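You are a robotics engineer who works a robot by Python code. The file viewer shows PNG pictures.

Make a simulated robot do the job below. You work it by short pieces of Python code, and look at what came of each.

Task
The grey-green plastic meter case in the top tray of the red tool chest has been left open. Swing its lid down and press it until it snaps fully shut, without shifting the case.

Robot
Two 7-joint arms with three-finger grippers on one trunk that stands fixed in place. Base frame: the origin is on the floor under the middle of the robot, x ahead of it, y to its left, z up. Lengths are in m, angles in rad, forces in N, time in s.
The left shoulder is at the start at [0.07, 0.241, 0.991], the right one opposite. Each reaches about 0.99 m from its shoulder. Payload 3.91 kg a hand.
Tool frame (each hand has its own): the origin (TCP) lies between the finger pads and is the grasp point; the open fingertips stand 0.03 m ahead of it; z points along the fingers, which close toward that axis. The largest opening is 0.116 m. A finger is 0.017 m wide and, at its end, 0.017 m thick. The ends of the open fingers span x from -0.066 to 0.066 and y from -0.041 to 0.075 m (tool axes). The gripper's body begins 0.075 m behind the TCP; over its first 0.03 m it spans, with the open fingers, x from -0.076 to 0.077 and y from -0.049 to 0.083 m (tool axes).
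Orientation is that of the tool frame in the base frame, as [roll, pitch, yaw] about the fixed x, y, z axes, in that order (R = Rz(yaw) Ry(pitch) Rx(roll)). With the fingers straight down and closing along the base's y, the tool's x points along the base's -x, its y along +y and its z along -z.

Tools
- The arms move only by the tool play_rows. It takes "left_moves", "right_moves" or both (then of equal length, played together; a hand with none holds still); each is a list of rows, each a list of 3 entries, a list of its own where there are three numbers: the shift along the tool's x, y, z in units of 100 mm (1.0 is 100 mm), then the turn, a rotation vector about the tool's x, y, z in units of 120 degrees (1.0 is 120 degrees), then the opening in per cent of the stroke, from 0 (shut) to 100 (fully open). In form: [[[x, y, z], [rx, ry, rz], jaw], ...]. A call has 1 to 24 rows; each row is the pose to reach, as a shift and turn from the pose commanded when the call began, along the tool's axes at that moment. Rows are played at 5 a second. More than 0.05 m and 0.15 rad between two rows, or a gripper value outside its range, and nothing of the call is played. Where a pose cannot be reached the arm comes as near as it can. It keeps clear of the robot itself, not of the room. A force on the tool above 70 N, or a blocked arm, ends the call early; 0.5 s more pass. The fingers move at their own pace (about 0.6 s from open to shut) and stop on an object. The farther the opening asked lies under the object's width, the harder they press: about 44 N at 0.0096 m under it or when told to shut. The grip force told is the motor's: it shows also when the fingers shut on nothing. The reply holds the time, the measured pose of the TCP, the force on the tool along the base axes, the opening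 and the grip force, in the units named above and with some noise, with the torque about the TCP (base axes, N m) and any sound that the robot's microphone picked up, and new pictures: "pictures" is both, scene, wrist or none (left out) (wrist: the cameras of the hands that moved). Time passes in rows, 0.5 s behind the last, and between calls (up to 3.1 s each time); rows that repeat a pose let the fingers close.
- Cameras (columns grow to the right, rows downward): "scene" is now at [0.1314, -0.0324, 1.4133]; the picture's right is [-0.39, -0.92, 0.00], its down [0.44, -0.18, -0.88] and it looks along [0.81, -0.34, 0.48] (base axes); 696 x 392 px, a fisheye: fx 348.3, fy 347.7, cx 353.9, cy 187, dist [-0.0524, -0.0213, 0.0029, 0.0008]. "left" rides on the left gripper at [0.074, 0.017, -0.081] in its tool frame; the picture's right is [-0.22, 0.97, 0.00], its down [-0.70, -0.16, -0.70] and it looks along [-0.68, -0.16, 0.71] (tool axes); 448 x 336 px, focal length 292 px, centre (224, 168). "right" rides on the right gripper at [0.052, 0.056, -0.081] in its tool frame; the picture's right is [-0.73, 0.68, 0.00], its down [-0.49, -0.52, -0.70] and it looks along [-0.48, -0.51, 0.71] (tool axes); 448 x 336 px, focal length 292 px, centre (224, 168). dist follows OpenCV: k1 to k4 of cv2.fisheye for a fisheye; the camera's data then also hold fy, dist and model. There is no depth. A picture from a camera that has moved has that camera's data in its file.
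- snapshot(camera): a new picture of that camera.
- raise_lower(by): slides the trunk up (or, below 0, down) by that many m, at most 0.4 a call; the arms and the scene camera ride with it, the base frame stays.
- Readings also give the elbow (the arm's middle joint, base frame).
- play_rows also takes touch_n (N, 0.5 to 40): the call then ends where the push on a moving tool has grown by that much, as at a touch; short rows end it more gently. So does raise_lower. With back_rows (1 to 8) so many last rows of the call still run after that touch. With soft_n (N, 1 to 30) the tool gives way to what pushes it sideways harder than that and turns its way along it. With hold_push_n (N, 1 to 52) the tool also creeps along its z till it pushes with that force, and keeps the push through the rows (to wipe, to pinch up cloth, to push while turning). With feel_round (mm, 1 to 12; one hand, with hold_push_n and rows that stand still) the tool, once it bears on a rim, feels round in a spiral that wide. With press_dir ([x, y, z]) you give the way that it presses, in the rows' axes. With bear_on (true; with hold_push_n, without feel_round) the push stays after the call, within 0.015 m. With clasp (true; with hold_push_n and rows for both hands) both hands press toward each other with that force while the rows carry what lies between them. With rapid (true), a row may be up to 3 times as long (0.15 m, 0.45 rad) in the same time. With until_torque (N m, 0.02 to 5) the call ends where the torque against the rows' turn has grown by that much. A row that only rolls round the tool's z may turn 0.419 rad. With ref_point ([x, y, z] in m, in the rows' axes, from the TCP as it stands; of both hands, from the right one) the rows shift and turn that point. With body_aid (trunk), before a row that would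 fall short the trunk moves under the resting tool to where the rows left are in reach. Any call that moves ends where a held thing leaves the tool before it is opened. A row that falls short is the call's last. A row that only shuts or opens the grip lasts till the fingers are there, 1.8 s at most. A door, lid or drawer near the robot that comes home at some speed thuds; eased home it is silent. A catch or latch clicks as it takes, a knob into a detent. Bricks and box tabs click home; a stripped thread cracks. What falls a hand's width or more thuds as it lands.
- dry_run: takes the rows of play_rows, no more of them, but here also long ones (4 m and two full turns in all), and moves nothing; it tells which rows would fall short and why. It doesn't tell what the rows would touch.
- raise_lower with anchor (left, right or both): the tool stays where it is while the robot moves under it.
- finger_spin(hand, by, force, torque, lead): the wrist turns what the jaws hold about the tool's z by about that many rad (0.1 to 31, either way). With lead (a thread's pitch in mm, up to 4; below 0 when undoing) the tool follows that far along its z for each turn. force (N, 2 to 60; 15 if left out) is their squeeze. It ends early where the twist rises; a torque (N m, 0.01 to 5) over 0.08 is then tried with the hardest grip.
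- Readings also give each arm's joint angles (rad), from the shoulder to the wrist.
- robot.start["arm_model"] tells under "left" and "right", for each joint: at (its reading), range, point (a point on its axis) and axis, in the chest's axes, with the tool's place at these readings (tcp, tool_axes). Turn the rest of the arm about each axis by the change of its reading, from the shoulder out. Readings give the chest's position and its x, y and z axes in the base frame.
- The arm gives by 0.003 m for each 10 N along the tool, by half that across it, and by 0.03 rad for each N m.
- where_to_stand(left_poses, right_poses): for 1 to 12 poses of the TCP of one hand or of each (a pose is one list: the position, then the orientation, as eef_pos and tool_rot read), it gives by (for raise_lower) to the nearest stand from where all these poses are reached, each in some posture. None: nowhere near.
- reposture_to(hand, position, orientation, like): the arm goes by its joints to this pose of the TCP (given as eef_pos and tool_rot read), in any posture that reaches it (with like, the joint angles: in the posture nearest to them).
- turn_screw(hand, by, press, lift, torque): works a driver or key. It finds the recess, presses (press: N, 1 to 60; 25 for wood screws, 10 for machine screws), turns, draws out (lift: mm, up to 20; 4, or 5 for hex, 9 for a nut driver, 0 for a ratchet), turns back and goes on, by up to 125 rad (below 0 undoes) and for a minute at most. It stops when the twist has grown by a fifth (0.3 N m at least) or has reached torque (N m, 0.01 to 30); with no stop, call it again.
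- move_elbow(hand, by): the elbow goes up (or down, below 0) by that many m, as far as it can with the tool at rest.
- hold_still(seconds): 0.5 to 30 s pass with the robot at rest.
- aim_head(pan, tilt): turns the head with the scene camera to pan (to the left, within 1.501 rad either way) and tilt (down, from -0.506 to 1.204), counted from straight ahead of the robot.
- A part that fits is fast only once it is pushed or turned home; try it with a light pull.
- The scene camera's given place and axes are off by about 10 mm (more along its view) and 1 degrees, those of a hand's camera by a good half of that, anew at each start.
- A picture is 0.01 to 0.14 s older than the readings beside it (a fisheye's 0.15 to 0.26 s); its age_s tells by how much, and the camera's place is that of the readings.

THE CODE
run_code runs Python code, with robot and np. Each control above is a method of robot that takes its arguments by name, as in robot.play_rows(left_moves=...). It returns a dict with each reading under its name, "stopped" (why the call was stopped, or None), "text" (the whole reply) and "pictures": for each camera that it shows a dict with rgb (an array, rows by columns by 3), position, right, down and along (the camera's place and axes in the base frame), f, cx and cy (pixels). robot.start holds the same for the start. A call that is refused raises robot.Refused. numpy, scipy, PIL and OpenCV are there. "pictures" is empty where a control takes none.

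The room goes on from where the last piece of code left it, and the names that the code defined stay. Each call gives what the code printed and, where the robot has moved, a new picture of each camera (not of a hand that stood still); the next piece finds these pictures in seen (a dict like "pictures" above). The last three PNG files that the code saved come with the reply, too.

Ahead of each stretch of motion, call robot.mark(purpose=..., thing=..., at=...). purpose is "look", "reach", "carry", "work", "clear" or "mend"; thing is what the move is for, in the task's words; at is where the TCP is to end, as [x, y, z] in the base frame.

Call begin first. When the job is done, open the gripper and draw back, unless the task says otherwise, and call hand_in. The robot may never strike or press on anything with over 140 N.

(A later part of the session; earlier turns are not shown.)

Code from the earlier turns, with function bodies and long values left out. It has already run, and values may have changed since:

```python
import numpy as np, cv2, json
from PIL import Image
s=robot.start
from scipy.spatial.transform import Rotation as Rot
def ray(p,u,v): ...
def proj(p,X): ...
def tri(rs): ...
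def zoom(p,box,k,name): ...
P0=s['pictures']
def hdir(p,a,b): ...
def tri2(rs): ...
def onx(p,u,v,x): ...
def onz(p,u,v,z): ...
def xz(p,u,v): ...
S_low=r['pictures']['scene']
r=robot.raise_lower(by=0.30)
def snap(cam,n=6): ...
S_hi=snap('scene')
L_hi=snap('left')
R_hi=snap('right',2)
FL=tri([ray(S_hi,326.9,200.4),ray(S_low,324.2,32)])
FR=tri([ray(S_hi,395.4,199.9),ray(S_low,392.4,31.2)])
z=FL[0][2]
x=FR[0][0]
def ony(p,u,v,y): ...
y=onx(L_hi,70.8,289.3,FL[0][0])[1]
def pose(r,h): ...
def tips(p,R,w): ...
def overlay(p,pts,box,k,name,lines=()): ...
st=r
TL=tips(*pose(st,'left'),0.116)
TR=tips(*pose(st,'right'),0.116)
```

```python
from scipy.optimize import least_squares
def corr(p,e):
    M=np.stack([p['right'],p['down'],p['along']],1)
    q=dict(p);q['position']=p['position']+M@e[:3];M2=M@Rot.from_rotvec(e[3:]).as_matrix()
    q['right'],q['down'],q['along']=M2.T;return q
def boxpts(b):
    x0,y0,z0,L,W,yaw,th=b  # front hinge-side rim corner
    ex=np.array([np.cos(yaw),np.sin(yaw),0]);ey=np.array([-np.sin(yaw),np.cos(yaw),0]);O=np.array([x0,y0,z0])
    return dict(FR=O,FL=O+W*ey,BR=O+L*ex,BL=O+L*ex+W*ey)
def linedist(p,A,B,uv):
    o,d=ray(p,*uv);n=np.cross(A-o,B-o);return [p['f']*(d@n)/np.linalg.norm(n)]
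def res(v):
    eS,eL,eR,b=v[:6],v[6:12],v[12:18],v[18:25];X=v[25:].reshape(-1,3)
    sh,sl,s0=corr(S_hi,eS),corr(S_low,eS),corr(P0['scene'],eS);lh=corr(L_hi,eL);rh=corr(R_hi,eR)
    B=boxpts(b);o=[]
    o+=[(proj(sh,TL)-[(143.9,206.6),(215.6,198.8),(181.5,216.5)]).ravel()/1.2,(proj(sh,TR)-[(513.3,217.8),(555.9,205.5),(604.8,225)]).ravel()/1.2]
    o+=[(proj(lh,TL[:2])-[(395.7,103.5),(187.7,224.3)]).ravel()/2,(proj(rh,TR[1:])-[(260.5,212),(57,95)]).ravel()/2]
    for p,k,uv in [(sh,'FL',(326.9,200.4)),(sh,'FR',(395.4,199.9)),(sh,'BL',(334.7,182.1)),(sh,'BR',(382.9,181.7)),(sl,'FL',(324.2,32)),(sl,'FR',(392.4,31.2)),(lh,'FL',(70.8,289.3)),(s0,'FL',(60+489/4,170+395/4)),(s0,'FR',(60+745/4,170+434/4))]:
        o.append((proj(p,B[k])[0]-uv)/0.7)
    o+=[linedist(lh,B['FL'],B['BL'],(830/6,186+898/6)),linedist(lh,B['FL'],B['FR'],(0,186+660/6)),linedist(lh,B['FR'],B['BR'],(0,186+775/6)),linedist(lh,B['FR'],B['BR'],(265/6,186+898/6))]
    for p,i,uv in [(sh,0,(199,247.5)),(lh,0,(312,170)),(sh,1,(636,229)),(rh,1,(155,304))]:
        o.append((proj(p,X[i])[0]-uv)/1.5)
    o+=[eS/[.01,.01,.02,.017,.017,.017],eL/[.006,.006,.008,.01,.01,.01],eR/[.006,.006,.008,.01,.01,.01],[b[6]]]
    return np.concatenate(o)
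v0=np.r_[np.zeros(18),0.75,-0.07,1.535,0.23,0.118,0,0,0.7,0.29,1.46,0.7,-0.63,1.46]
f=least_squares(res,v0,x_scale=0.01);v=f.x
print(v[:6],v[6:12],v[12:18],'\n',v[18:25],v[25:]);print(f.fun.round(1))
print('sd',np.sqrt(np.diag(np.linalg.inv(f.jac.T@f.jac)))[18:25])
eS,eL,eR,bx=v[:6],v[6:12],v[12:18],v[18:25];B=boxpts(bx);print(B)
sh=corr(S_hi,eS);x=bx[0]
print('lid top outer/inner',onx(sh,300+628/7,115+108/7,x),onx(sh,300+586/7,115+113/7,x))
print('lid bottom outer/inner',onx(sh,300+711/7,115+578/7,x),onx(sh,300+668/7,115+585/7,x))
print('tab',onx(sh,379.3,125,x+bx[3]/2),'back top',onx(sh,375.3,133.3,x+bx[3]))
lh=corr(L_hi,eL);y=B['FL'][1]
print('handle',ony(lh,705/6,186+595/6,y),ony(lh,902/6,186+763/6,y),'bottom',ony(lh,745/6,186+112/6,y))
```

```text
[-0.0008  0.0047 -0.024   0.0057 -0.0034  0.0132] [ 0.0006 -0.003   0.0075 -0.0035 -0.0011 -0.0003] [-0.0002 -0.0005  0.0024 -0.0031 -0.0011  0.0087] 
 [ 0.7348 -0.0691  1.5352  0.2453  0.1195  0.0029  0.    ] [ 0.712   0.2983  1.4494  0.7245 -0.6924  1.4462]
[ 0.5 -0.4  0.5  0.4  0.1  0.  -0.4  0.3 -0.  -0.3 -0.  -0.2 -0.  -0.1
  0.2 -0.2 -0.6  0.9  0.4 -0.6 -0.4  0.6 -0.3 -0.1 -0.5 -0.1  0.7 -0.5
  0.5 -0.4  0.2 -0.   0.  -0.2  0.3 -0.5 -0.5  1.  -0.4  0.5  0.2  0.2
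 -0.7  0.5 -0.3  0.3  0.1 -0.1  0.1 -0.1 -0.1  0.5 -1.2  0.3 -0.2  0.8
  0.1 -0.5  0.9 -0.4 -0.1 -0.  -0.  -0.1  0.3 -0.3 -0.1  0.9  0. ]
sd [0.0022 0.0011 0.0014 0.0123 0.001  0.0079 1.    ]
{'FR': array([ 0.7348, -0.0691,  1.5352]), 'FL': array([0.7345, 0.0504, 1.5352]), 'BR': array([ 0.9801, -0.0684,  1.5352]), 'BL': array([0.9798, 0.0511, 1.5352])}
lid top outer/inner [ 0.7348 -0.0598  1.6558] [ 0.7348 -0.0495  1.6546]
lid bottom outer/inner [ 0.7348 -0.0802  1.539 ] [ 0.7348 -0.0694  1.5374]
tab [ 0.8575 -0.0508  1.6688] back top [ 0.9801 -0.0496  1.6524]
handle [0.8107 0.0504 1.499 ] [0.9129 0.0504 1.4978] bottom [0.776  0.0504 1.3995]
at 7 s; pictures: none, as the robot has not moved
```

```python
AM=s['arm_model']['right']
CP=np.array(st['chest position']);CA=np.array(st['chest axes']).T
def fk(q,full=False):
    R=np.eye(3);t=np.zeros(3);pts=[];axs=[]
    for i in range(7):
        p=np.array(AM['point'][i]);a=np.array(AM['axis'][i]);a=a/np.linalg.norm(a)
        pts.append(CP+CA@(R@p+t));axs.append(CA@R@a)
        Ri=Rot.from_rotvec(a*(q[i]-AM['at'][i])).as_matrix()
        t=t+R@(p-Ri@p);R=R@Ri
    P=CP+CA@(R@np.array(AM['tcp'])+t);M=CA@R@np.array(AM['tool_axes']).T
    return (P,Rot.from_matrix(M),np.array(pts),np.array(axs)) if full else (P,Rot.from_matrix(M))
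q0=np.array(st['right_joint angles']);print(fk(q0)[0],fk(q0)[1].as_euler('xyz'),fk(q0,True)[2])
lo,hi=np.array(AM['range']).T
def ik(P,R,q,w=0.003):
    def e(x):
        p,r=fk(x);return np.r_[p-P,0.3*(r*R.inv()).as_rotvec(),w*(x-q)]
    f=least_squares(e,np.clip(q,lo+1e-4,hi-1e-4),bounds=(lo,hi));return f.x,np.linalg.norm(f.fun[:6])
p0,R0=pose(st,'right')
def toolR(pitch,yaw,roll):
    # pitch below level, yaw to the left, roll about tool z (deg)
    Rd=Rot.from_matrix(np.diag([-1.,1,-1]))
    return Rot.from_euler('z',yaw,degrees=True)*Rot.from_euler('y',-(90-pitch),degrees=True)*Rd*Rot.from_euler('z',roll,degrees=True)
def rows_to(pc,Rc,poses,jaws):
    out=[]
    for (P,R),j in zip(poses,jaws):
        out.append([(Rc.inv().apply(P-pc)/0.1).tolist(),((Rc.inv()*R).as_rotvec()/np.radians(120)).tolist(),float(j)])
    return out
for roll in (-150,-120,-90,-60,-30,0,30,60,90,120,150):
    R=toolR(35,18,roll);P=np.array([0.82,-0.11,1.645])-R.apply([0,0,0.0215])
    q=q0.copy();me=0
    for t in np.linspace(0,1,13)[1:]:
        q,e=ik(p0+t*(P-p0),R0*Rot.from_rotvec(t*(R0.inv()*R).as_rotvec()),q);me=max(me,e)
    q2,e2=ik(np.array([0.82,0.025,1.563])-R.apply([0,0,0.0215]),R,q)
    print(roll,'turn',round((R0.inv()*R).magnitude(),2),'err',round(me,4),round(e2,4),q.round(2),q2.round(2),'cam',R.apply([0.052,0.056,-0.081]).round(3))
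```

```text
[ 0.4818 -0.2408  1.582 ] [-3.1407  0.0007 -3.1414] [[ 0.0715 -0.1656  1.2913]
 [ 0.0715 -0.2415  1.2913]
 [ 0.1014 -0.2978  1.3822]
 [ 0.1934 -0.4065  1.601 ]
 [ 0.2862 -0.3692  1.6824]
 [ 0.4816 -0.2406  1.807 ]
 [ 0.4817 -0.2406  1.752 ]]
-150 turn 2.96 err 0.0001 0.0001 [2.33 0.2  1.46 0.57 1.41 1.5  0.21] [2.26 0.13 1.46 0.82 1.32 1.34 0.6 ] cam [-0.031 -0.088  0.06 ]
-120 turn 2.49 err 0.0001 0.0001 [2.32 0.2  1.5  0.57 1.37 1.51 0.74] [2.24 0.14 1.5  0.82 1.28 1.36 1.12] cam [-0.053 -0.094  0.028]
-90 turn 2.04 err 0.0 0.0001 [2.31 0.2  1.54 0.57 1.33 1.52 1.26] [2.22 0.14 1.53 0.82 1.23 1.38 1.64] cam [-0.078 -0.08   0.001]
-60 turn 1.62 err 0.0 0.0001 [2.3  0.2  1.58 0.57 1.28 1.54 1.78] [2.21 0.14 1.57 0.82 1.19 1.4  2.16] cam [-0.098 -0.05  -0.015]
-30 turn 1.25 err 0.0 0.0001 [2.28 0.2  1.62 0.57 1.24 1.55 2.3 ] [2.19 0.14 1.61 0.82 1.15 1.42 2.67] cam [-0.11  -0.012 -0.013]
0 turn 1.01 err 0.0 0.0002 [2.27 0.2  1.66 0.57 1.2  1.56 2.82] [1.95 0.05 2.21 0.82 0.46 1.72 3.  ] cam [-0.109  0.024  0.004]
30 turn 0.98 err 0.013 0.065 [ 2.28 -0.08  2.57  0.03  0.32  1.66  3.  ] [ 2.2  -0.22  2.57  0.03  0.36  1.63  3.  ] cam [-0.095  0.047  0.033]
60 turn 1.19 err 0.1302 0.1796 [2.29 0.02 2.57 0.03 0.37 1.88 3.  ] [ 2.19 -0.12  2.57  0.03  0.47  1.8   3.  ] cam [-0.073  0.053  0.065]
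90 turn 1.54 err 0.2242 0.2678 [ 2.15  0.11  2.57  0.55 -0.52  2.86  3.  ] [ 2.03 -0.05  2.57  0.64 -0.61  2.86  3.  ] cam [-0.049  0.039  0.092]
120 turn 1.96 err 0.3202 0.3688 [ 2.33  0.1   2.57  0.1  -0.4   2.86  3.  ] [ 2.28 -0.06  2.57  0.03 -0.35  2.86  3.  ] cam [-0.028  0.009  0.107]
150 turn 2.4 err 0.3984 0.4429 [ 2.64 -0.26 -0.97  0.81  2.86  2.86  3.  ] [ 2.61 -0.4  -0.9   0.88  2.86  2.86  3.  ] cam [-0.016 -0.029  0.106]
at 7 s; pictures: none, as the robot has not moved
```

```python
HY,HZ,TH=-0.069,1.536,0.011
XC=0.825
RW=toolR(35,19,-150)
OFF=tips(np.zeros(3),RW,0.002)   # fingertip ball centres from the TCP
def tcp_for(theta,r,gap=0.0):
    t=np.radians(theta);u=np.array([0,np.cos(t),np.sin(t)]);n=np.array([0,-np.sin(t),np.cos(t)])
    c=RW.apply([0,0,0.0215])
    d=TH+0.0085+gap-min((OFF-c)@n)
    return np.array([XC,HY,HZ])+r*u+d*n-c
def prof(n,a=3):
    w=np.minimum(1,np.minimum(np.arange(1,n+1)/(a+0.5),np.arange(n,0,-1)/(a+0.5)));return np.cumsum(w)/w.sum()
PA=tcp_for(80,0.104,0.014);print(PA,OFF-RW.apply([0,0,0.0215]))
ts=prof(24,3)
app=[(p0+t*(PA-p0),toolR(90-55*t,19*t,-150*t)) for t in ts]
print('max step',max((app[i][1].inv()*app[i+1][1]).magnitude() for i in range(23)))
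jaws=[max(0,100-12.5*(i+1)) for i in range(24)]
rowsA=rows_to(p0,R0,app,jaws)
print(robot.dry_run(right_moves=rowsA)['text'])
arc=[(tcp_for(a,0.096+0.008*a/80),RW) for a in (80,70,60,45,30,15,0)]+[(tcp_for(0,0.096,-0.012),RW)]
print(robot.dry_run(right_moves=rows_to(p0,R0,app[1::2]+arc,[0]*20))['text'])
q=q0.copy()
for P,R in app[1::2]+arc:
    q,e=ik(P,R,q);pts=fk(q,True)[2];print(P.round(3),'cam',(P+R.apply([0.052,0.056,-0.081])).round(3),'elbow',pts[3].round(3),q.round(2),round(e,4))
```

```text
[ 0.8083 -0.097   1.6579] [[ 0.0001 -0.0087 -0.0039]
 [-0.0053  0.0069 -0.0039]
 [ 0.0052  0.0018  0.0078]]
max step 0.14468238906668365
every row is in reach
every row is in reach
[ 0.499 -0.235  1.583] cam [ 0.438 -0.186  1.662] elbow [ 0.206 -0.403  1.598] [2.78 0.52 0.99 1.19 1.21 2.79 2.38] 0.0
[ 0.527 -0.223  1.59 ] cam [ 0.449 -0.19   1.662] elbow [ 0.223 -0.393  1.595] [2.72 0.5  1.07 1.14 1.24 2.66 2.23] 0.0
[ 0.557 -0.209  1.597] cam [ 0.467 -0.197  1.661] elbow [ 0.239 -0.382  1.591] [2.67 0.47 1.13 1.08 1.26 2.53 2.06] 0.0
[ 0.587 -0.196  1.604] cam [ 0.491 -0.206  1.659] elbow [ 0.254 -0.371  1.588] [2.63 0.44 1.19 1.02 1.28 2.4  1.87] 0.0
[ 0.617 -0.183  1.612] cam [ 0.521 -0.214  1.658] elbow [ 0.267 -0.359  1.584] [2.58 0.41 1.23 0.97 1.3  2.28 1.67] 0.0
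[ 0.647 -0.169  1.619] cam [ 0.557 -0.22   1.66 ] elbow [ 0.28  -0.348  1.58 ] [2.54 0.37 1.28 0.91 1.32 2.15 1.46] 0.0
[ 0.677 -0.156  1.626] cam [ 0.598 -0.224  1.664] elbow [ 0.293 -0.336  1.575] [2.5  0.34 1.32 0.86 1.33 2.03 1.25] 0.0
[ 0.707 -0.142  1.633] cam [ 0.64  -0.223  1.671] elbow [ 0.305 -0.323  1.568] [2.46 0.31 1.35 0.8  1.34 1.91 1.03] 0.0
[ 0.737 -0.129  1.641] cam [ 0.684 -0.217  1.682] elbow [ 0.318 -0.308  1.561] [2.42 0.27 1.39 0.73 1.36 1.79 0.79] 0.0
[ 0.768 -0.115  1.648] cam [ 0.726 -0.207  1.696] elbow [ 0.33  -0.291  1.553] [2.37 0.22 1.43 0.64 1.38 1.66 0.55] 0.0
[ 0.795 -0.103  1.655] cam [ 0.763 -0.193  1.711] elbow [ 0.342 -0.269  1.545] [2.33 0.16 1.47 0.53 1.4  1.56 0.3 ] 0.0
[ 0.808 -0.097  1.658] cam [ 0.779 -0.186  1.718] elbow [ 0.347 -0.256  1.54 ] [2.31 0.13 1.48 0.47 1.41 1.51 0.17] 0.0
[ 0.808 -0.083  1.655] cam [ 0.779 -0.172  1.716] elbow [ 0.348 -0.249  1.54 ] [2.31 0.11 1.48 0.46 1.41 1.5  0.19] 0.0
[ 0.808 -0.065  1.654] cam [ 0.779 -0.154  1.715] elbow [ 0.348 -0.233  1.539] [2.31 0.06 1.48 0.43 1.41 1.5  0.19] 0.0
[ 0.808 -0.047  1.65 ] cam [ 0.779 -0.136  1.711] elbow [ 0.349 -0.223  1.538] [2.3  0.04 1.48 0.42 1.4  1.49 0.22] 0.0
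[ 0.808 -0.023  1.639] cam [ 0.779 -0.112  1.699] elbow [ 0.351 -0.22   1.535] [2.3  0.03 1.48 0.47 1.39 1.46 0.29] 0.0
[ 0.808 -0.002  1.621] cam [ 0.779 -0.091  1.681] elbow [ 0.355 -0.228  1.531] [2.28 0.05 1.48 0.57 1.38 1.42 0.38] 0.0
[0.808 0.013 1.598] cam [ 0.779 -0.076  1.658] elbow [ 0.359 -0.24   1.526] [2.26 0.08 1.47 0.69 1.36 1.37 0.48] 0.0
[0.808 0.021 1.572] cam [ 0.779 -0.068  1.632] elbow [ 0.364 -0.256  1.52 ] [2.24 0.13 1.47 0.8  1.33 1.33 0.58] 0.0
[0.808 0.021 1.56 ] cam [ 0.779 -0.068  1.62 ] elbow [ 0.366 -0.266  1.517] [2.23 0.15 1.46 0.86 1.32 1.31 0.62] 0.0
at 7 s; pictures: scene
```

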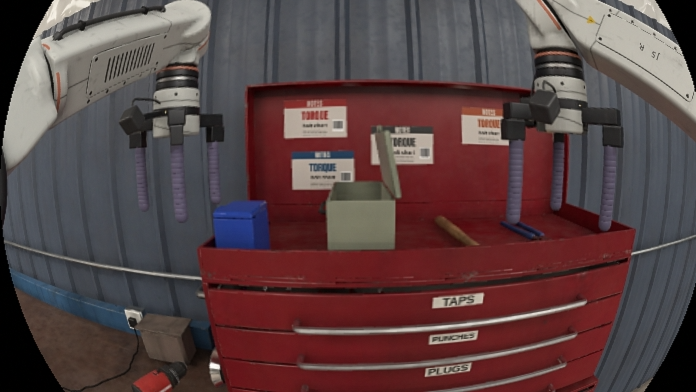

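```python
robot.mark(purpose="reach",thing="meter case lid",at=PA.tolist())
r=robot.play_rows(right_moves=rowsA)
print(r['text'])
pm,Rm=pose(r,'right');print(pm-PA,(Rm*RW.inv()).as_rotvec())
S1=snap('scene');R1=snap('right',3);L1=snap('left')
def caselines(theta):
    t=np.radians(theta);u=np.array([0,np.cos(t),np.sin(t)]);n=np.array([0,-np.sin(t),np.cos(t)])
    a=np.array([B['FR'][0],HY,HZ])+TH*n;b=np.array([B['BR'][0],HY,HZ])+TH*n;W=bx[4]
    return [(B['FR'],B['FL']),(B['FL'],B['BL']),(B['FR'],B['BR']),(a,b),(a,a+W*u),(b,b+W*u),(a+W*u,b+W*u)]
overlay(corr(S1,eS),tips(pm,Rm,0.002),(290,70,520,265),5,'o1.png',caselines(80.3))
overlay(corr(R1,eR),tips(pm,Rm,0.002),(0,0,448,336),2,'o2.png',caselines(80.3))
```

```text
time_s: 13.3
left_eef_pos: [0.5621, 0.2412, 1.5834]
left_tool_rot: [3.141, 0.0, -3.141]
left_force: [-0.5, -0.4, 0.1]
left_torque: [0.02, 0.05, 0.0]
left_width: 0.1158
left_gripper_force: 0.1
left_joint angles: [2.848, 0.119, 0.232, 0.922, 0.822, -2.539, 1.134]
left_elbow: [0.2071, 0.2758, 1.6333]
right_eef_pos: [0.8054, -0.0985, 1.6623]
right_tool_rot: [-2.519, -0.79, -0.461]
right_force: [0.5, -0.4, -0.2]
right_torque: [0.0, 0.02, 0.02]
right_width: 0.0085
right_gripper_force: 44.4
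right_joint angles: [2.328, 0.15, 1.489, 0.51, 1.398, 1.511, 0.192]
right_elbow: [0.344, -0.2632, 1.5452]
right joints allow a turn about the tool's z of: [2.793, -3.142]
trunk travel left (down, up): [-0.828, 0.012]
chest position: [0.0056, -0.0004, 1.2909]
chest axes: [[1.0, 0.0, -0.0039], [0.0, 1.0, 0.0001], [0.0039, -0.0001, 1.0]]
head pan, tilt: [0.0, 0.15]
[-0.0029 -0.0015  0.0044] [ 0.001  -0.002  -0.0022]
at 16 s; pictures: scene, right, o1.png, o2.png
```

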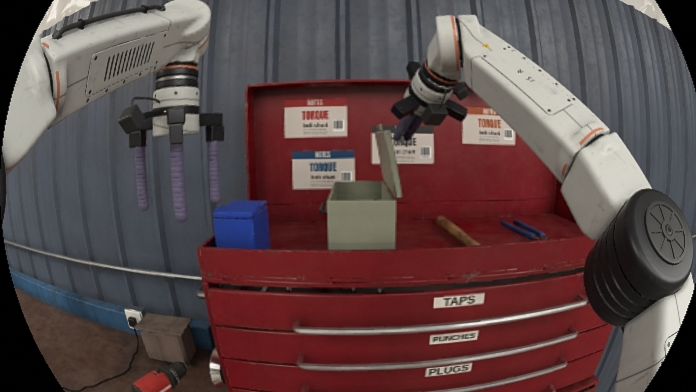

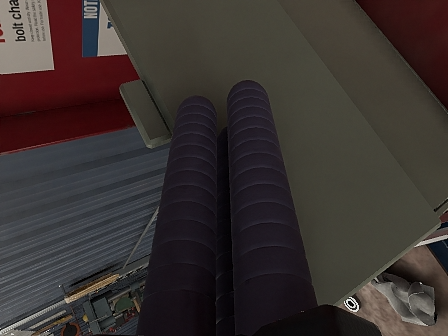

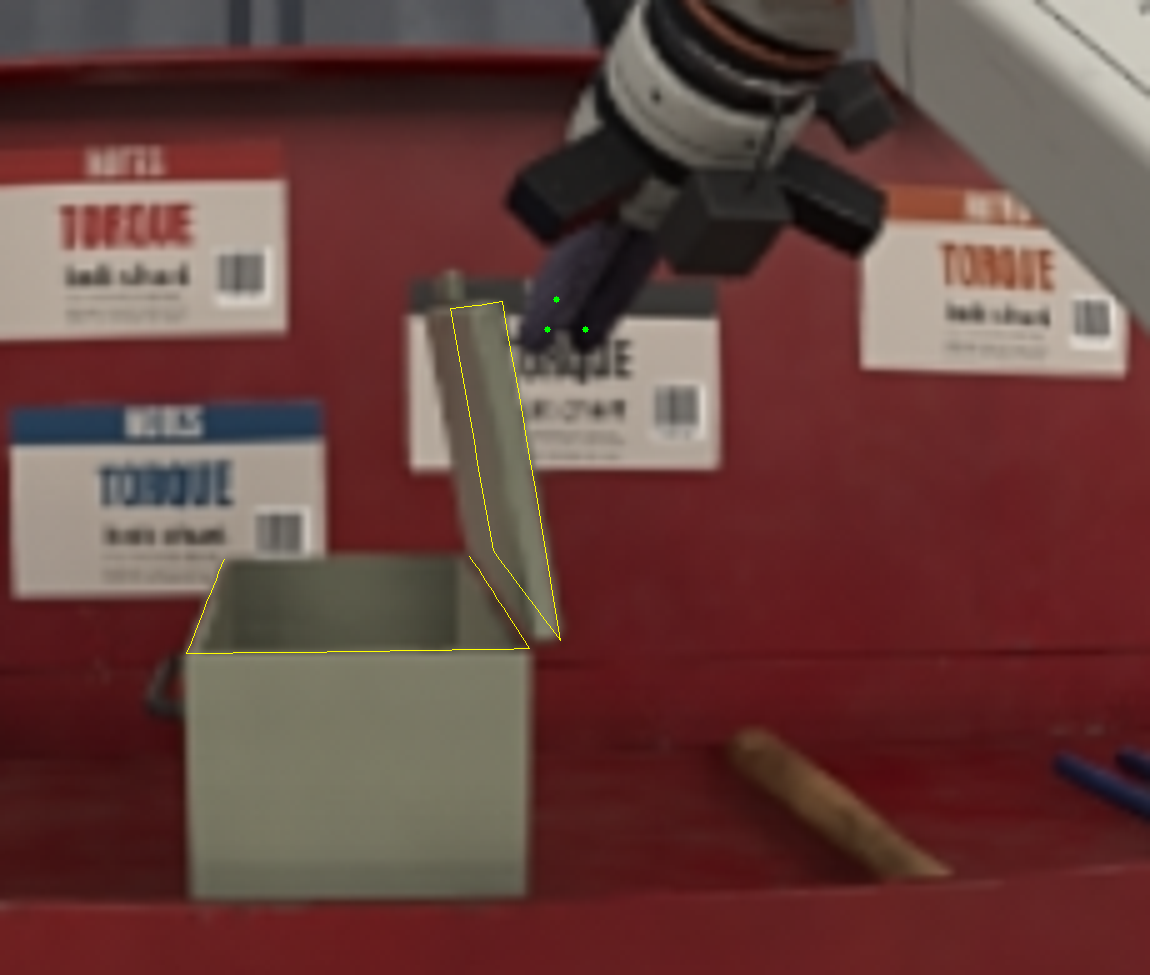

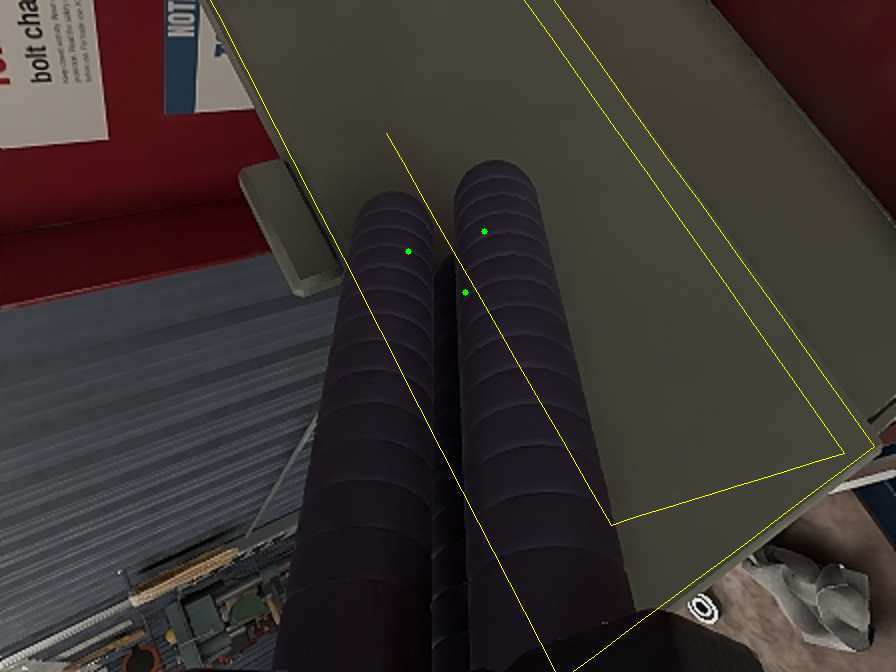

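```python
OFF=tips(np.zeros(3),RW,0.0085)
r1=corr(R1,eR);print(proj(r1,tips(pm,Rm,0.0085))*2)
print('cam from reading',pm+Rm.apply([0.052,0.056,-0.081]),'cam now',R1['position'],'cmd',PA+RW.apply([0.052,0.056,-0.081]))
body=[]
for a in np.radians([90,210,330]):
    for rr in np.linspace(0,0.085,12):
        for w in (-0.016,0,0.016):
            for z in (-0.073,-0.09,-0.105):
                body.append([rr*np.cos(a)-w*np.sin(a),rr*np.sin(a)+w*np.cos(a),z])
body=RW.apply(body)
def rad(a): return 0.094+0.008*a/80
for a in (80,70,60,45,30,15,0):
    t=np.radians(a);u=np.array([0,np.cos(t),np.sin(t)]);n=np.array([0,-np.sin(t),np.cos(t)])
    X=tcp_for(a,rad(a))+body-[0.735,HY,HZ];c=np.stack([X[:,0],X@u,X@n],1)
    print(a,tcp_for(a,rad(a)),np.linalg.norm(c-np.clip(c,0,[0.245,0.12,TH]),axis=1).min().round(4))
```

```text
[[495.3466 220.8667]
 [468.8564 302.1436]
 [392.3144 248.4973]]
cam from reading [ 0.7758 -0.1874  1.7226] cam now [ 0.777  -0.1867  1.7226] cmd [ 0.7791 -0.1859  1.7183]
80 [ 0.8083 -0.0861  1.6539] 0.0226
70 [ 0.8083 -0.0684  1.6535] 0.0251
60 [ 0.8083 -0.0508  1.65  ] 0.0282
45 [ 0.8083 -0.0261  1.639 ] 0.0322
30 [ 0.8083 -0.0051  1.6216] 0.0348
15 [0.8083 0.0105 1.5991] 0.0371
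0 [0.8083 0.0193 1.5731] 0.0221
at 16 s; pictures: none, as the robot has not moved
```

```python
PEND=tcp_for(0,rad(0))
robot.mark(purpose="work",thing="meter case lid",at=PEND.tolist())
P1=tcp_for(72,rad(72))
seg=[(PA+t*(P1-PA),RW) for t in np.linspace(0,1,7)[1:]]
r=robot.play_rows(right_moves=rows_to(PA,RW,seg,[0]*6),touch_n=4)
print(r['text'])
pm,Rm=pose(r,'right');print(pm-P1)
S2=snap('scene');L2=snap('left')
def shift(a,b,box):
    g=lambda p:cv2.cvtColor(p['rgb'],cv2.COLOR_RGB2GRAY).astype(np.float32)
    x0,y0,x1,y1=box;M=np.array([[1,0,x0],[0,1,y0]],np.float32)
    cc,M=cv2.findTransformECC(g(a)[y0:y1,x0:x1].copy(),g(b),M,cv2.MOTION_TRANSLATION,(3,100,1e-6),None,3)
    return (M[:,2]-[x0,y0]).round(2),round(cc,3)
def check(S,L):
    print('scene case',shift(S_hi,S,(315,205,345,240)),'blue',shift(S_hi,S,(225,195,275,245)))
    print('left case',shift(L_hi,L,(40,240,155,325)),'blue',shift(L_hi,L,(210,190,310,310)))
check(S1,L1);check(S2,L2)
overlay(corr(S2,eS),tips(pm,Rm,0.0085),(290,70,520,265),5,'o1.png',caselines(72))
```

```text
time_s: 18.6
left_eef_pos: [0.5625, 0.2417, 1.5831]
left_tool_rot: [3.141, 0.0, -3.141]
left_force: [-0.5, -0.4, 0.2]
left_torque: [0.01, 0.0, -0.04]
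left_width: 0.1158
left_gripper_force: 0.0
left_joint angles: [2.848, 0.119, 0.232, 0.922, 0.822, -2.539, 1.134]
left_elbow: [0.2071, 0.2758, 1.6333]
right_eef_pos: [0.8065, -0.0732, 1.6573]
right_tool_rot: [-2.521, -0.789, -0.462]
right_force: [0.3, -1.6, -0.2]
right_torque: [-0.02, 0.0, -0.02]
right_width: 0.008
right_gripper_force: 43.9
right_joint angles: [2.325, 0.117, 1.487, 0.508, 1.393, 1.501, 0.229]
right_elbow: [0.3413, -0.2536, 1.5449]
right joints allow a turn about the tool's z of: [2.793, -3.142]
trunk travel left (down, up): [-0.828, 0.012]
chest position: [0.0047, 0.0005, 1.2906]
chest axes: [[1.0, 0.0, -0.0041], [0.0, 1.0, -0.0002], [0.0041, 0.0002, 1.0]]
head pan, tilt: [0.0, 0.15]
[-0.0018 -0.0013  0.0035]
scene case (array([0.52, 0.22]), 0.999) blue (array([ 0.15, -0.23]), 0.988)
left case (array([ 0.1 , -0.11]), 0.999) blue (array([-0.32,  0.21]), 0.997)
scene case (array([0.63, 0.3 ]), 0.999) blue (array([ 0.26, -0.21]), 0.988)
left case (array([ 0.04, -0.1 ]), 0.999) blue (array([-0.48,  0.23]), 0.996)
at 21 s; pictures: scene, right, o1.png
```

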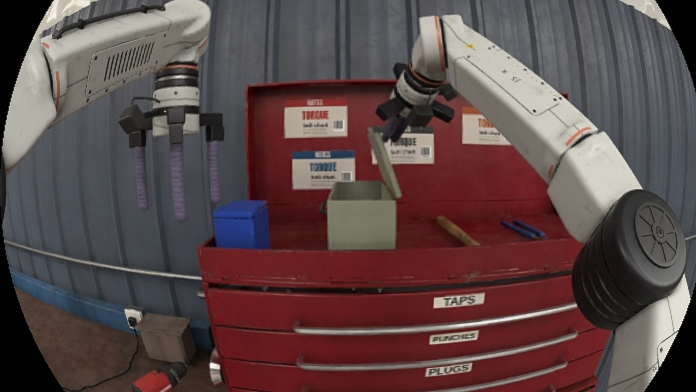

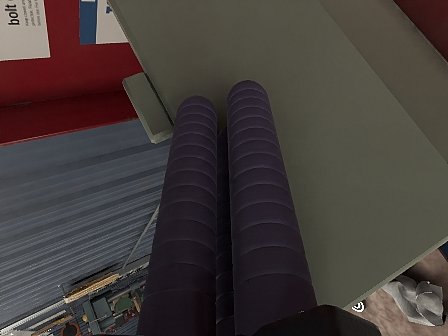

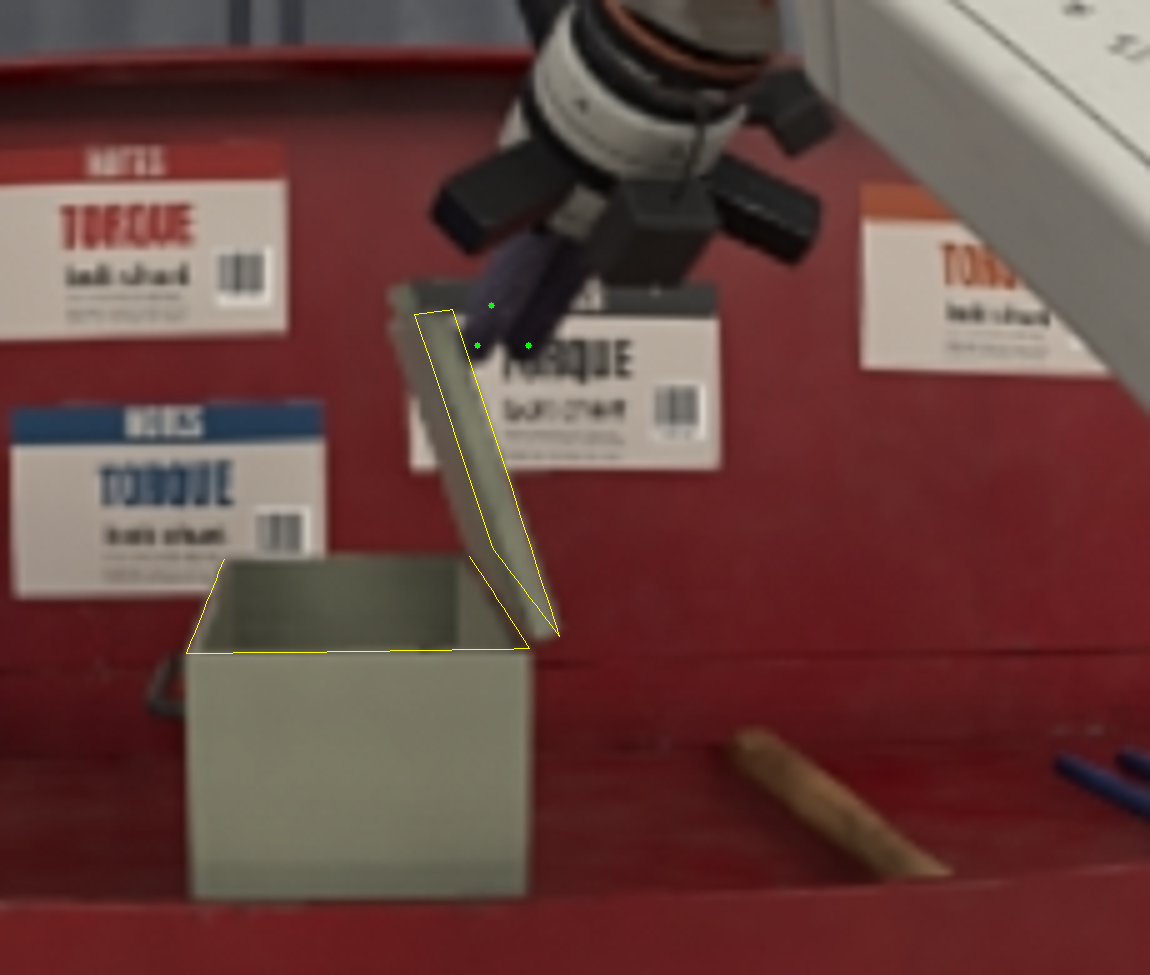

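```python
bias=np.array([-0.002,-0.001,0.0035])
Pc=P1+bias
angs=np.linspace(72,6,13)[1:]
seg=[(tcp_for(a,rad(a))+bias*max(0,1-(i+1)/6),RW) for i,a in enumerate(angs)]
P6=seg[-1][0];Pdeep=PEND+[0,0,-0.009]
for t in np.linspace(0,1,13)[1:]:
    P=P6+t*(Pdeep-P6);P[1]=P6[1]+min(1,2*t)*(PEND[1]-P6[1]);seg.append((P,RW))
print(np.array([p for p,_ in seg]))
r=robot.play_rows(right_moves=rows_to(Pc,RW,seg,[0]*24),touch_n=22)
print(r['text'])
pm,Rm=pose(r,'right');print(pm-PEND)
S3=snap('scene');L3=snap('left');check(S3,L3)
overlay(corr(S3,eS),[],(300,150,430,260),8,'o1.png')
zoom(L3,(0,186,200,336),5,'o2.png')
```

```text
[[ 0.8067 -0.063   1.6555]
 [ 0.807  -0.0532  1.6528]
 [ 0.8073 -0.0436  1.6492]
 [ 0.8077 -0.0344  1.6446]
 [ 0.808  -0.0255  1.6391]
 [ 0.8083 -0.0171  1.6328]
 [ 0.8083 -0.0095  1.6262]
 [ 0.8083 -0.0026  1.6189]
 [ 0.8083  0.0035  1.6109]
 [ 0.8083  0.0088  1.6023]
 [ 0.8083  0.0132  1.5932]
 [ 0.8083  0.0167  1.5837]
 [ 0.8083  0.0171  1.5821]
 [ 0.8083  0.0175  1.5805]
 [ 0.8083  0.018   1.5788]
 [ 0.8083  0.0184  1.5772]
 [ 0.8083  0.0188  1.5755]
 [ 0.8083  0.0193  1.5739]
 [ 0.8083  0.0193  1.5723]
 [ 0.8083  0.0193  1.5706]
 [ 0.8083  0.0193  1.569 ]
 [ 0.8083  0.0193  1.5673]
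 [ 0.8083  0.0193  1.5657]
 [ 0.8083  0.0193  1.5641]]
time_s: 30.8
left_eef_pos: [0.5616, 0.2428, 1.5821]
left_tool_rot: [3.141, 0.0, -3.141]
left_force: [-0.1, -0.3, -0.2]
left_torque: [0.05, 0.01, 0.01]
left_width: 0.1158
left_gripper_force: 0.1
left_joint angles: [2.848, 0.119, 0.232, 0.92, 0.824, -2.543, 1.136]
left_elbow: [0.2071, 0.2758, 1.6333]
right_eef_pos: [0.8083, 0.0185, 1.5741]
right_tool_rot: [-2.503, -0.794, -0.474]
right_force: [1.2, 0.6, 2.0]
right_torque: [0.01, -0.09, 0.05]
right_width: 0.008
right_gripper_force: 43.9
right_joint angles: [2.253, 0.155, 1.473, 0.852, 1.312, 1.319, 0.614]
right_elbow: [0.3582, -0.2658, 1.5206]
right joints allow a turn about the tool's z of: [2.443, -3.491]
trunk travel left (down, up): [-0.829, 0.011]
chest position: [0.005, 0.0015, 1.2907]
chest axes: [[1.0, -0.0001, -0.004], [0.0001, 1.0, -0.0007], [0.004, 0.0007, 1.0]]
head pan, tilt: [0.0, 0.15]
heard: click
stopped in row 24 (right hand): the force on the tool changed by as much as was asked; the commanded pose now lies on the row's line, as far along as the tool got
[-0.     -0.0008  0.001 ]
scene case (array([0.85, 0.66]), 0.998) blue (array([ 0.39, -0.38]), 0.984)
left case (array([ 0.19, -1.58]), 0.887) blue (array([-0.91,  0.19]), 0.995)
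at 31 s; pictures: scene, right, o1.png, o2.png
```

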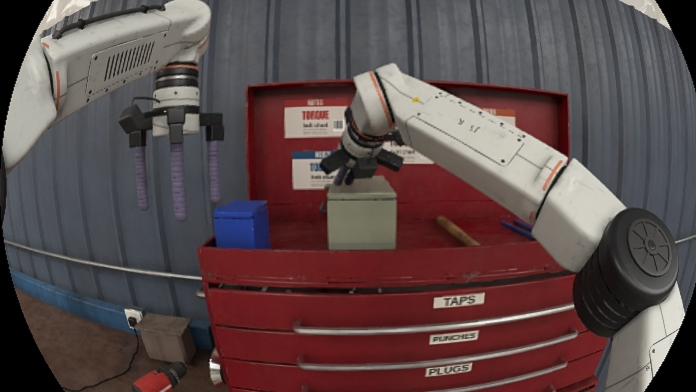

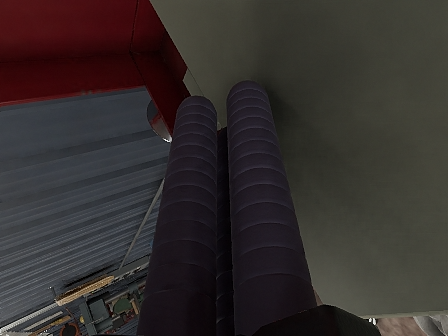

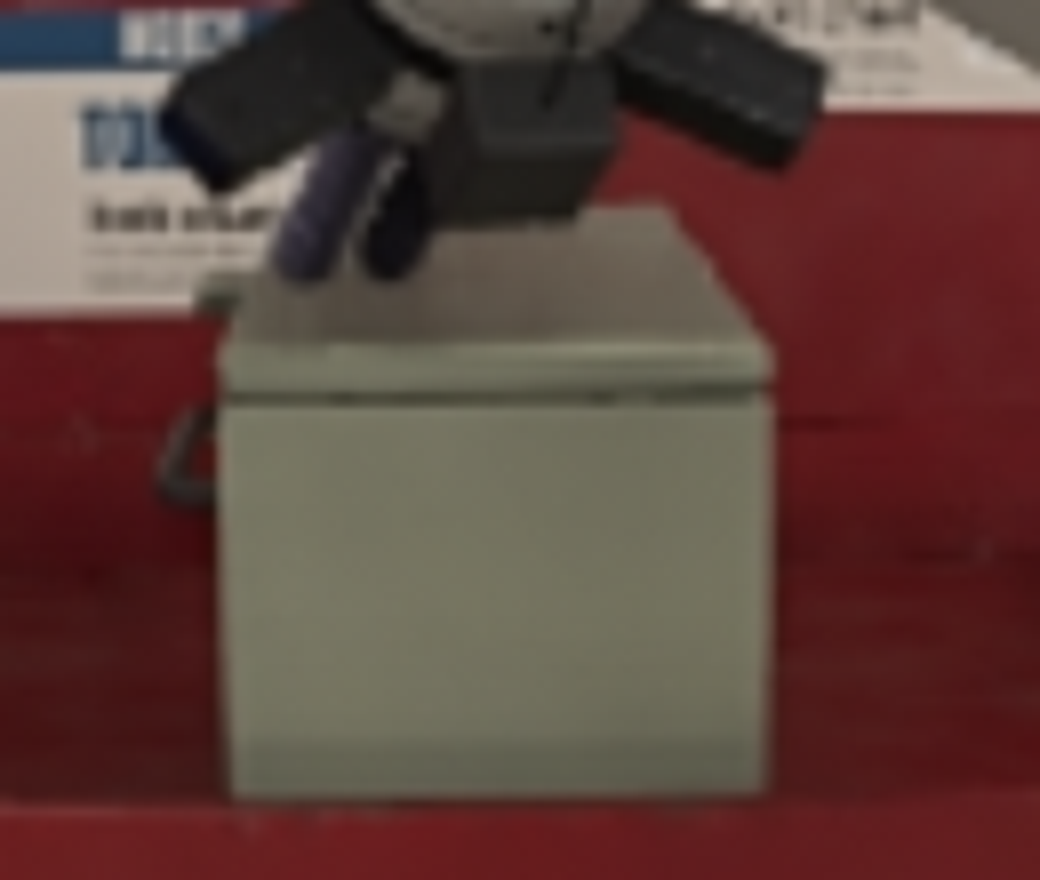

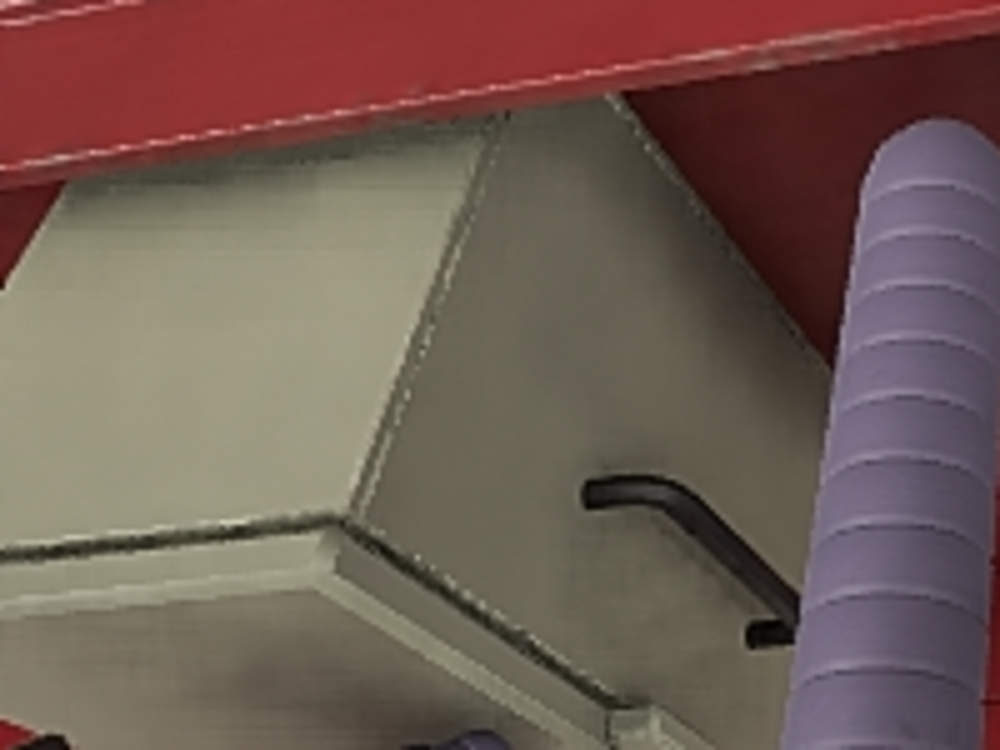

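```python
from scipy.ndimage import map_coordinates
def rect(p,ys,zs,x):
    Y,Z=np.meshgrid(ys,zs);uv=proj(p,np.stack([np.full(Y.size,x),Y.ravel(),Z.ravel()],1))-0.5
    return np.stack([map_coordinates(p['rgb'][...,c].astype(float),[uv[:,1],uv[:,0]],order=3).reshape(Y.shape) for c in range(3)],-1).clip(0,255)
ys=np.arange(0.065,-0.085,-0.000125);zs=np.arange(1.56,1.52,-0.000125)
def seam(S,L,name):
    a=rect(corr(S,eS),ys,zs,0.735);b=rect(corr(L,eL),ys,zs,0.735)
    Image.fromarray(np.vstack([a,b]).astype(np.uint8)).save(name)
    for nm,im in (('scene',a),('left',b)):
        for y in (0.038,0.02,0.0,-0.02,-0.04,-0.056):
            g=im[:,abs(ys-y)<0.008].mean((1,2));d=np.gradient(g);m=(zs<1.542)&(zs>1.529)
            if g.min()<5: continue
            k=np.where(m)[0][np.argmin(g[m])];m2=(zs>1.540)&(zs<1.552)
            print(nm,y,'seam z',round(zs[k],4),'width mm',round(1000*(zs[m][np.argmin(d[m])]-zs[m][np.argmax(d[m])]),2),'dark',round(float((np.median(g[zs<1.53])-g[m]).clip(0).sum()*0.125),1),'top-seam mm',round(1000*(zs[m2][np.argmax(g[m2])]-zs[k]),2))
seam(S3,L3,'seam.png')
```

```text
scene 0.038 seam z 1.5366 width mm 3.5 dark 158.5 top-seam mm 6.25
scene 0.02 seam z 1.5363 width mm 3.5 dark 150.0 top-seam mm 6.5
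scene 0.0 seam z 1.5361 width mm 3.37 dark 171.2 top-seam mm 6.0
scene -0.02 seam z 1.5361 width mm 3.75 dark 158.1 top-seam mm 10.37
scene -0.04 seam z 1.5364 width mm 5.37 dark 186.9 top-seam mm 10.12
scene -0.056 seam z 1.5369 width mm 5.5 dark 218.6 top-seam mm 9.37
left 0.038 seam z 1.5371 width mm 3.37 dark 313.6 top-seam mm 8.75
left 0.02 seam z 1.5374 width mm 3.12 dark 275.0 top-seam mm 8.5
left 0.0 seam z 1.5374 width mm 3.37 dark 298.5 top-seam mm 8.75
left -0.02 seam z 1.5371 width mm 3.25 dark 299.5 top-seam mm 2.87
at 31 s; pictures: seam.png
```

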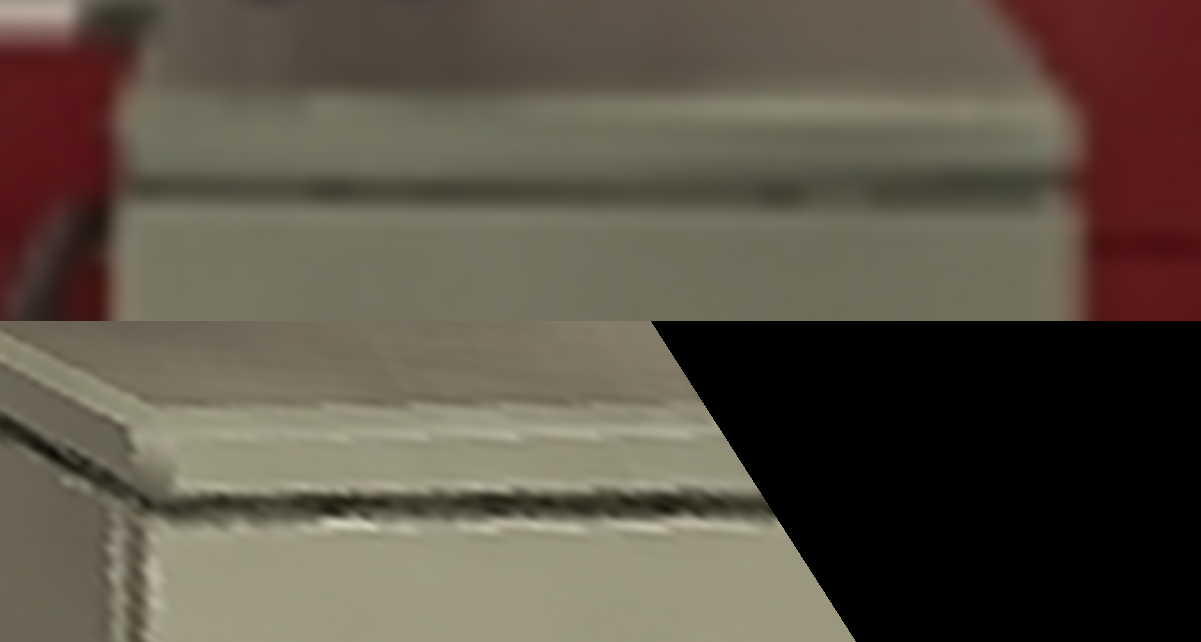

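```python
PO=np.array([0.63,-0.12,1.64])
robot.mark(purpose="clear",thing="meter case",at=PO.tolist())
C=pm+[-0.015,-0.005,0.075]
ts=prof(12,4)
seg=[((1-t)**2*pm+2*t*(1-t)*C+t*t*PO,RW) for t in ts]
jaws=[0,0,0,20,40,60,80,100,100,100,100,100]
rows=rows_to(pm,RW,seg,jaws)
d=robot.dry_run(right_moves=rows)['text'];print(d,np.array([p for p,_ in seg]))
assert 'every row' in d
r=robot.play_rows(right_moves=rows)
print(r['text'])
S4=snap('scene');L4=snap('left')
seam(S4,L4,'seam.png')
for nm,a,b,boxes in (('left',L_hi,L4,[(105,275,155,315),(100,212,160,255),(210,190,310,310)]),('scene',S_hi,S4,[(316,203,340,243),(385,208,410,255),(225,195,275,245),(425,210,480,250)])):
    for box in boxes: print(nm,box,shift(a,b,box))
zoom(S4,(200,130,560,270),4,'o1.png')
```

```text
every row is in reach [[ 0.8074  0.0181  1.578 ]
 [ 0.805   0.0169  1.5854]
 [ 0.7999  0.0137  1.5957]
 [ 0.7901  0.007   1.6077]
 [ 0.7753 -0.004   1.6191]
 [ 0.7562 -0.0186  1.6281]
 [ 0.733  -0.0368  1.6347]
 [ 0.7057 -0.0586  1.639 ]
 [ 0.6779 -0.081   1.6408]
 [ 0.6549 -0.0997  1.6409]
 [ 0.6385 -0.1131  1.6404]
 [ 0.63   -0.12    1.64  ]]
time_s: 32.1
left_eef_pos: [0.5611, 0.2424, 1.5824]
left_tool_rot: [3.141, 0.0, -3.141]
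left_force: [0.6, 0.1, 0.8]
left_torque: [0.0, 0.01, 0.03]
left_width: 0.1158
left_gripper_force: 0.1
left_joint angles: [2.85, 0.119, 0.232, 0.922, 0.824, -2.541, 1.134]
left_elbow: [0.208, 0.2792, 1.6359]
right_eef_pos: [0.803, 0.0173, 1.5842]
right_tool_rot: [-2.521, -0.79, -0.461]
right_force: [0.0, 0.1, -0.1]
right_torque: [0.01, 0.01, 0.05]
right_width: 0.008
right_gripper_force: 43.9
right_joint angles: [2.269, 0.134, 1.471, 0.806, 1.326, 1.356, 0.569]
right_elbow: [0.3543, -0.2613, 1.5297]
right joints allow a turn about the tool's z of: [2.443, -3.491]
trunk travel left (down, up): [-0.829, 0.011]
chest position: [0.0049, 0.0012, 1.2909]
chest axes: [[1.0, 0.0, -0.0038], [0.0, 1.0, -0.0004], [0.0038, 0.0004, 1.0]]
head pan, tilt: [0.0, 0.15]
stopped in row 3 (right hand): the held thing left the tool; the commanded pose is now the measured one
scene 0.038 seam z 1.5364 width mm 3.5 dark 156.5 top-seam mm 6.25
scene 0.02 seam z 1.5361 width mm 3.5 dark 143.4 top-seam mm 10.12
scene 0.0 seam z 1.536 width mm 3.5 dark 158.0 top-seam mm 10.25
scene -0.02 seam z 1.5359 width mm 3.5 dark 142.5 top-seam mm 10.37
scene -0.04 seam z 1.5358 width mm 3.87 dark 159.8 top-seam mm 10.5
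scene -0.056 seam z 1.536 width mm 5.5 dark 212.2 top-seam mm 10.0
left 0.038 seam z 1.5371 width mm 3.37 dark 333.8 top-seam mm 8.75
left 0.02 seam z 1.5373 width mm 3.0 dark 278.9 top-seam mm 8.62
left 0.0 seam z 1.5374 width mm 3.25 dark 302.2 top-seam mm 8.75
left -0.02 seam z 1.5371 width mm 3.37 dark 301.4 top-seam mm 2.87
left (105, 275, 155, 315) (array([-0.34, -0.09]), 0.994)
left (100, 212, 160, 255) (array([-0.15,  0.27]), 0.999)
left (210, 190, 310, 310) (array([-0.77,  0.29]), 0.995)
scene (316, 203, 340, 243) (array([0.8 , 0.38]), 0.997)
scene (385, 208, 410, 255) (array([ 0.95, -0.09]), 0.998)
scene (225, 195, 275, 245) (array([ 0.34, -0.32]), 0.985)
scene (425, 210, 480, 250) (array([ 0.67, -0.19]), 0.988)
at 34 s; pictures: scene, right, seam.png, o1.png
```

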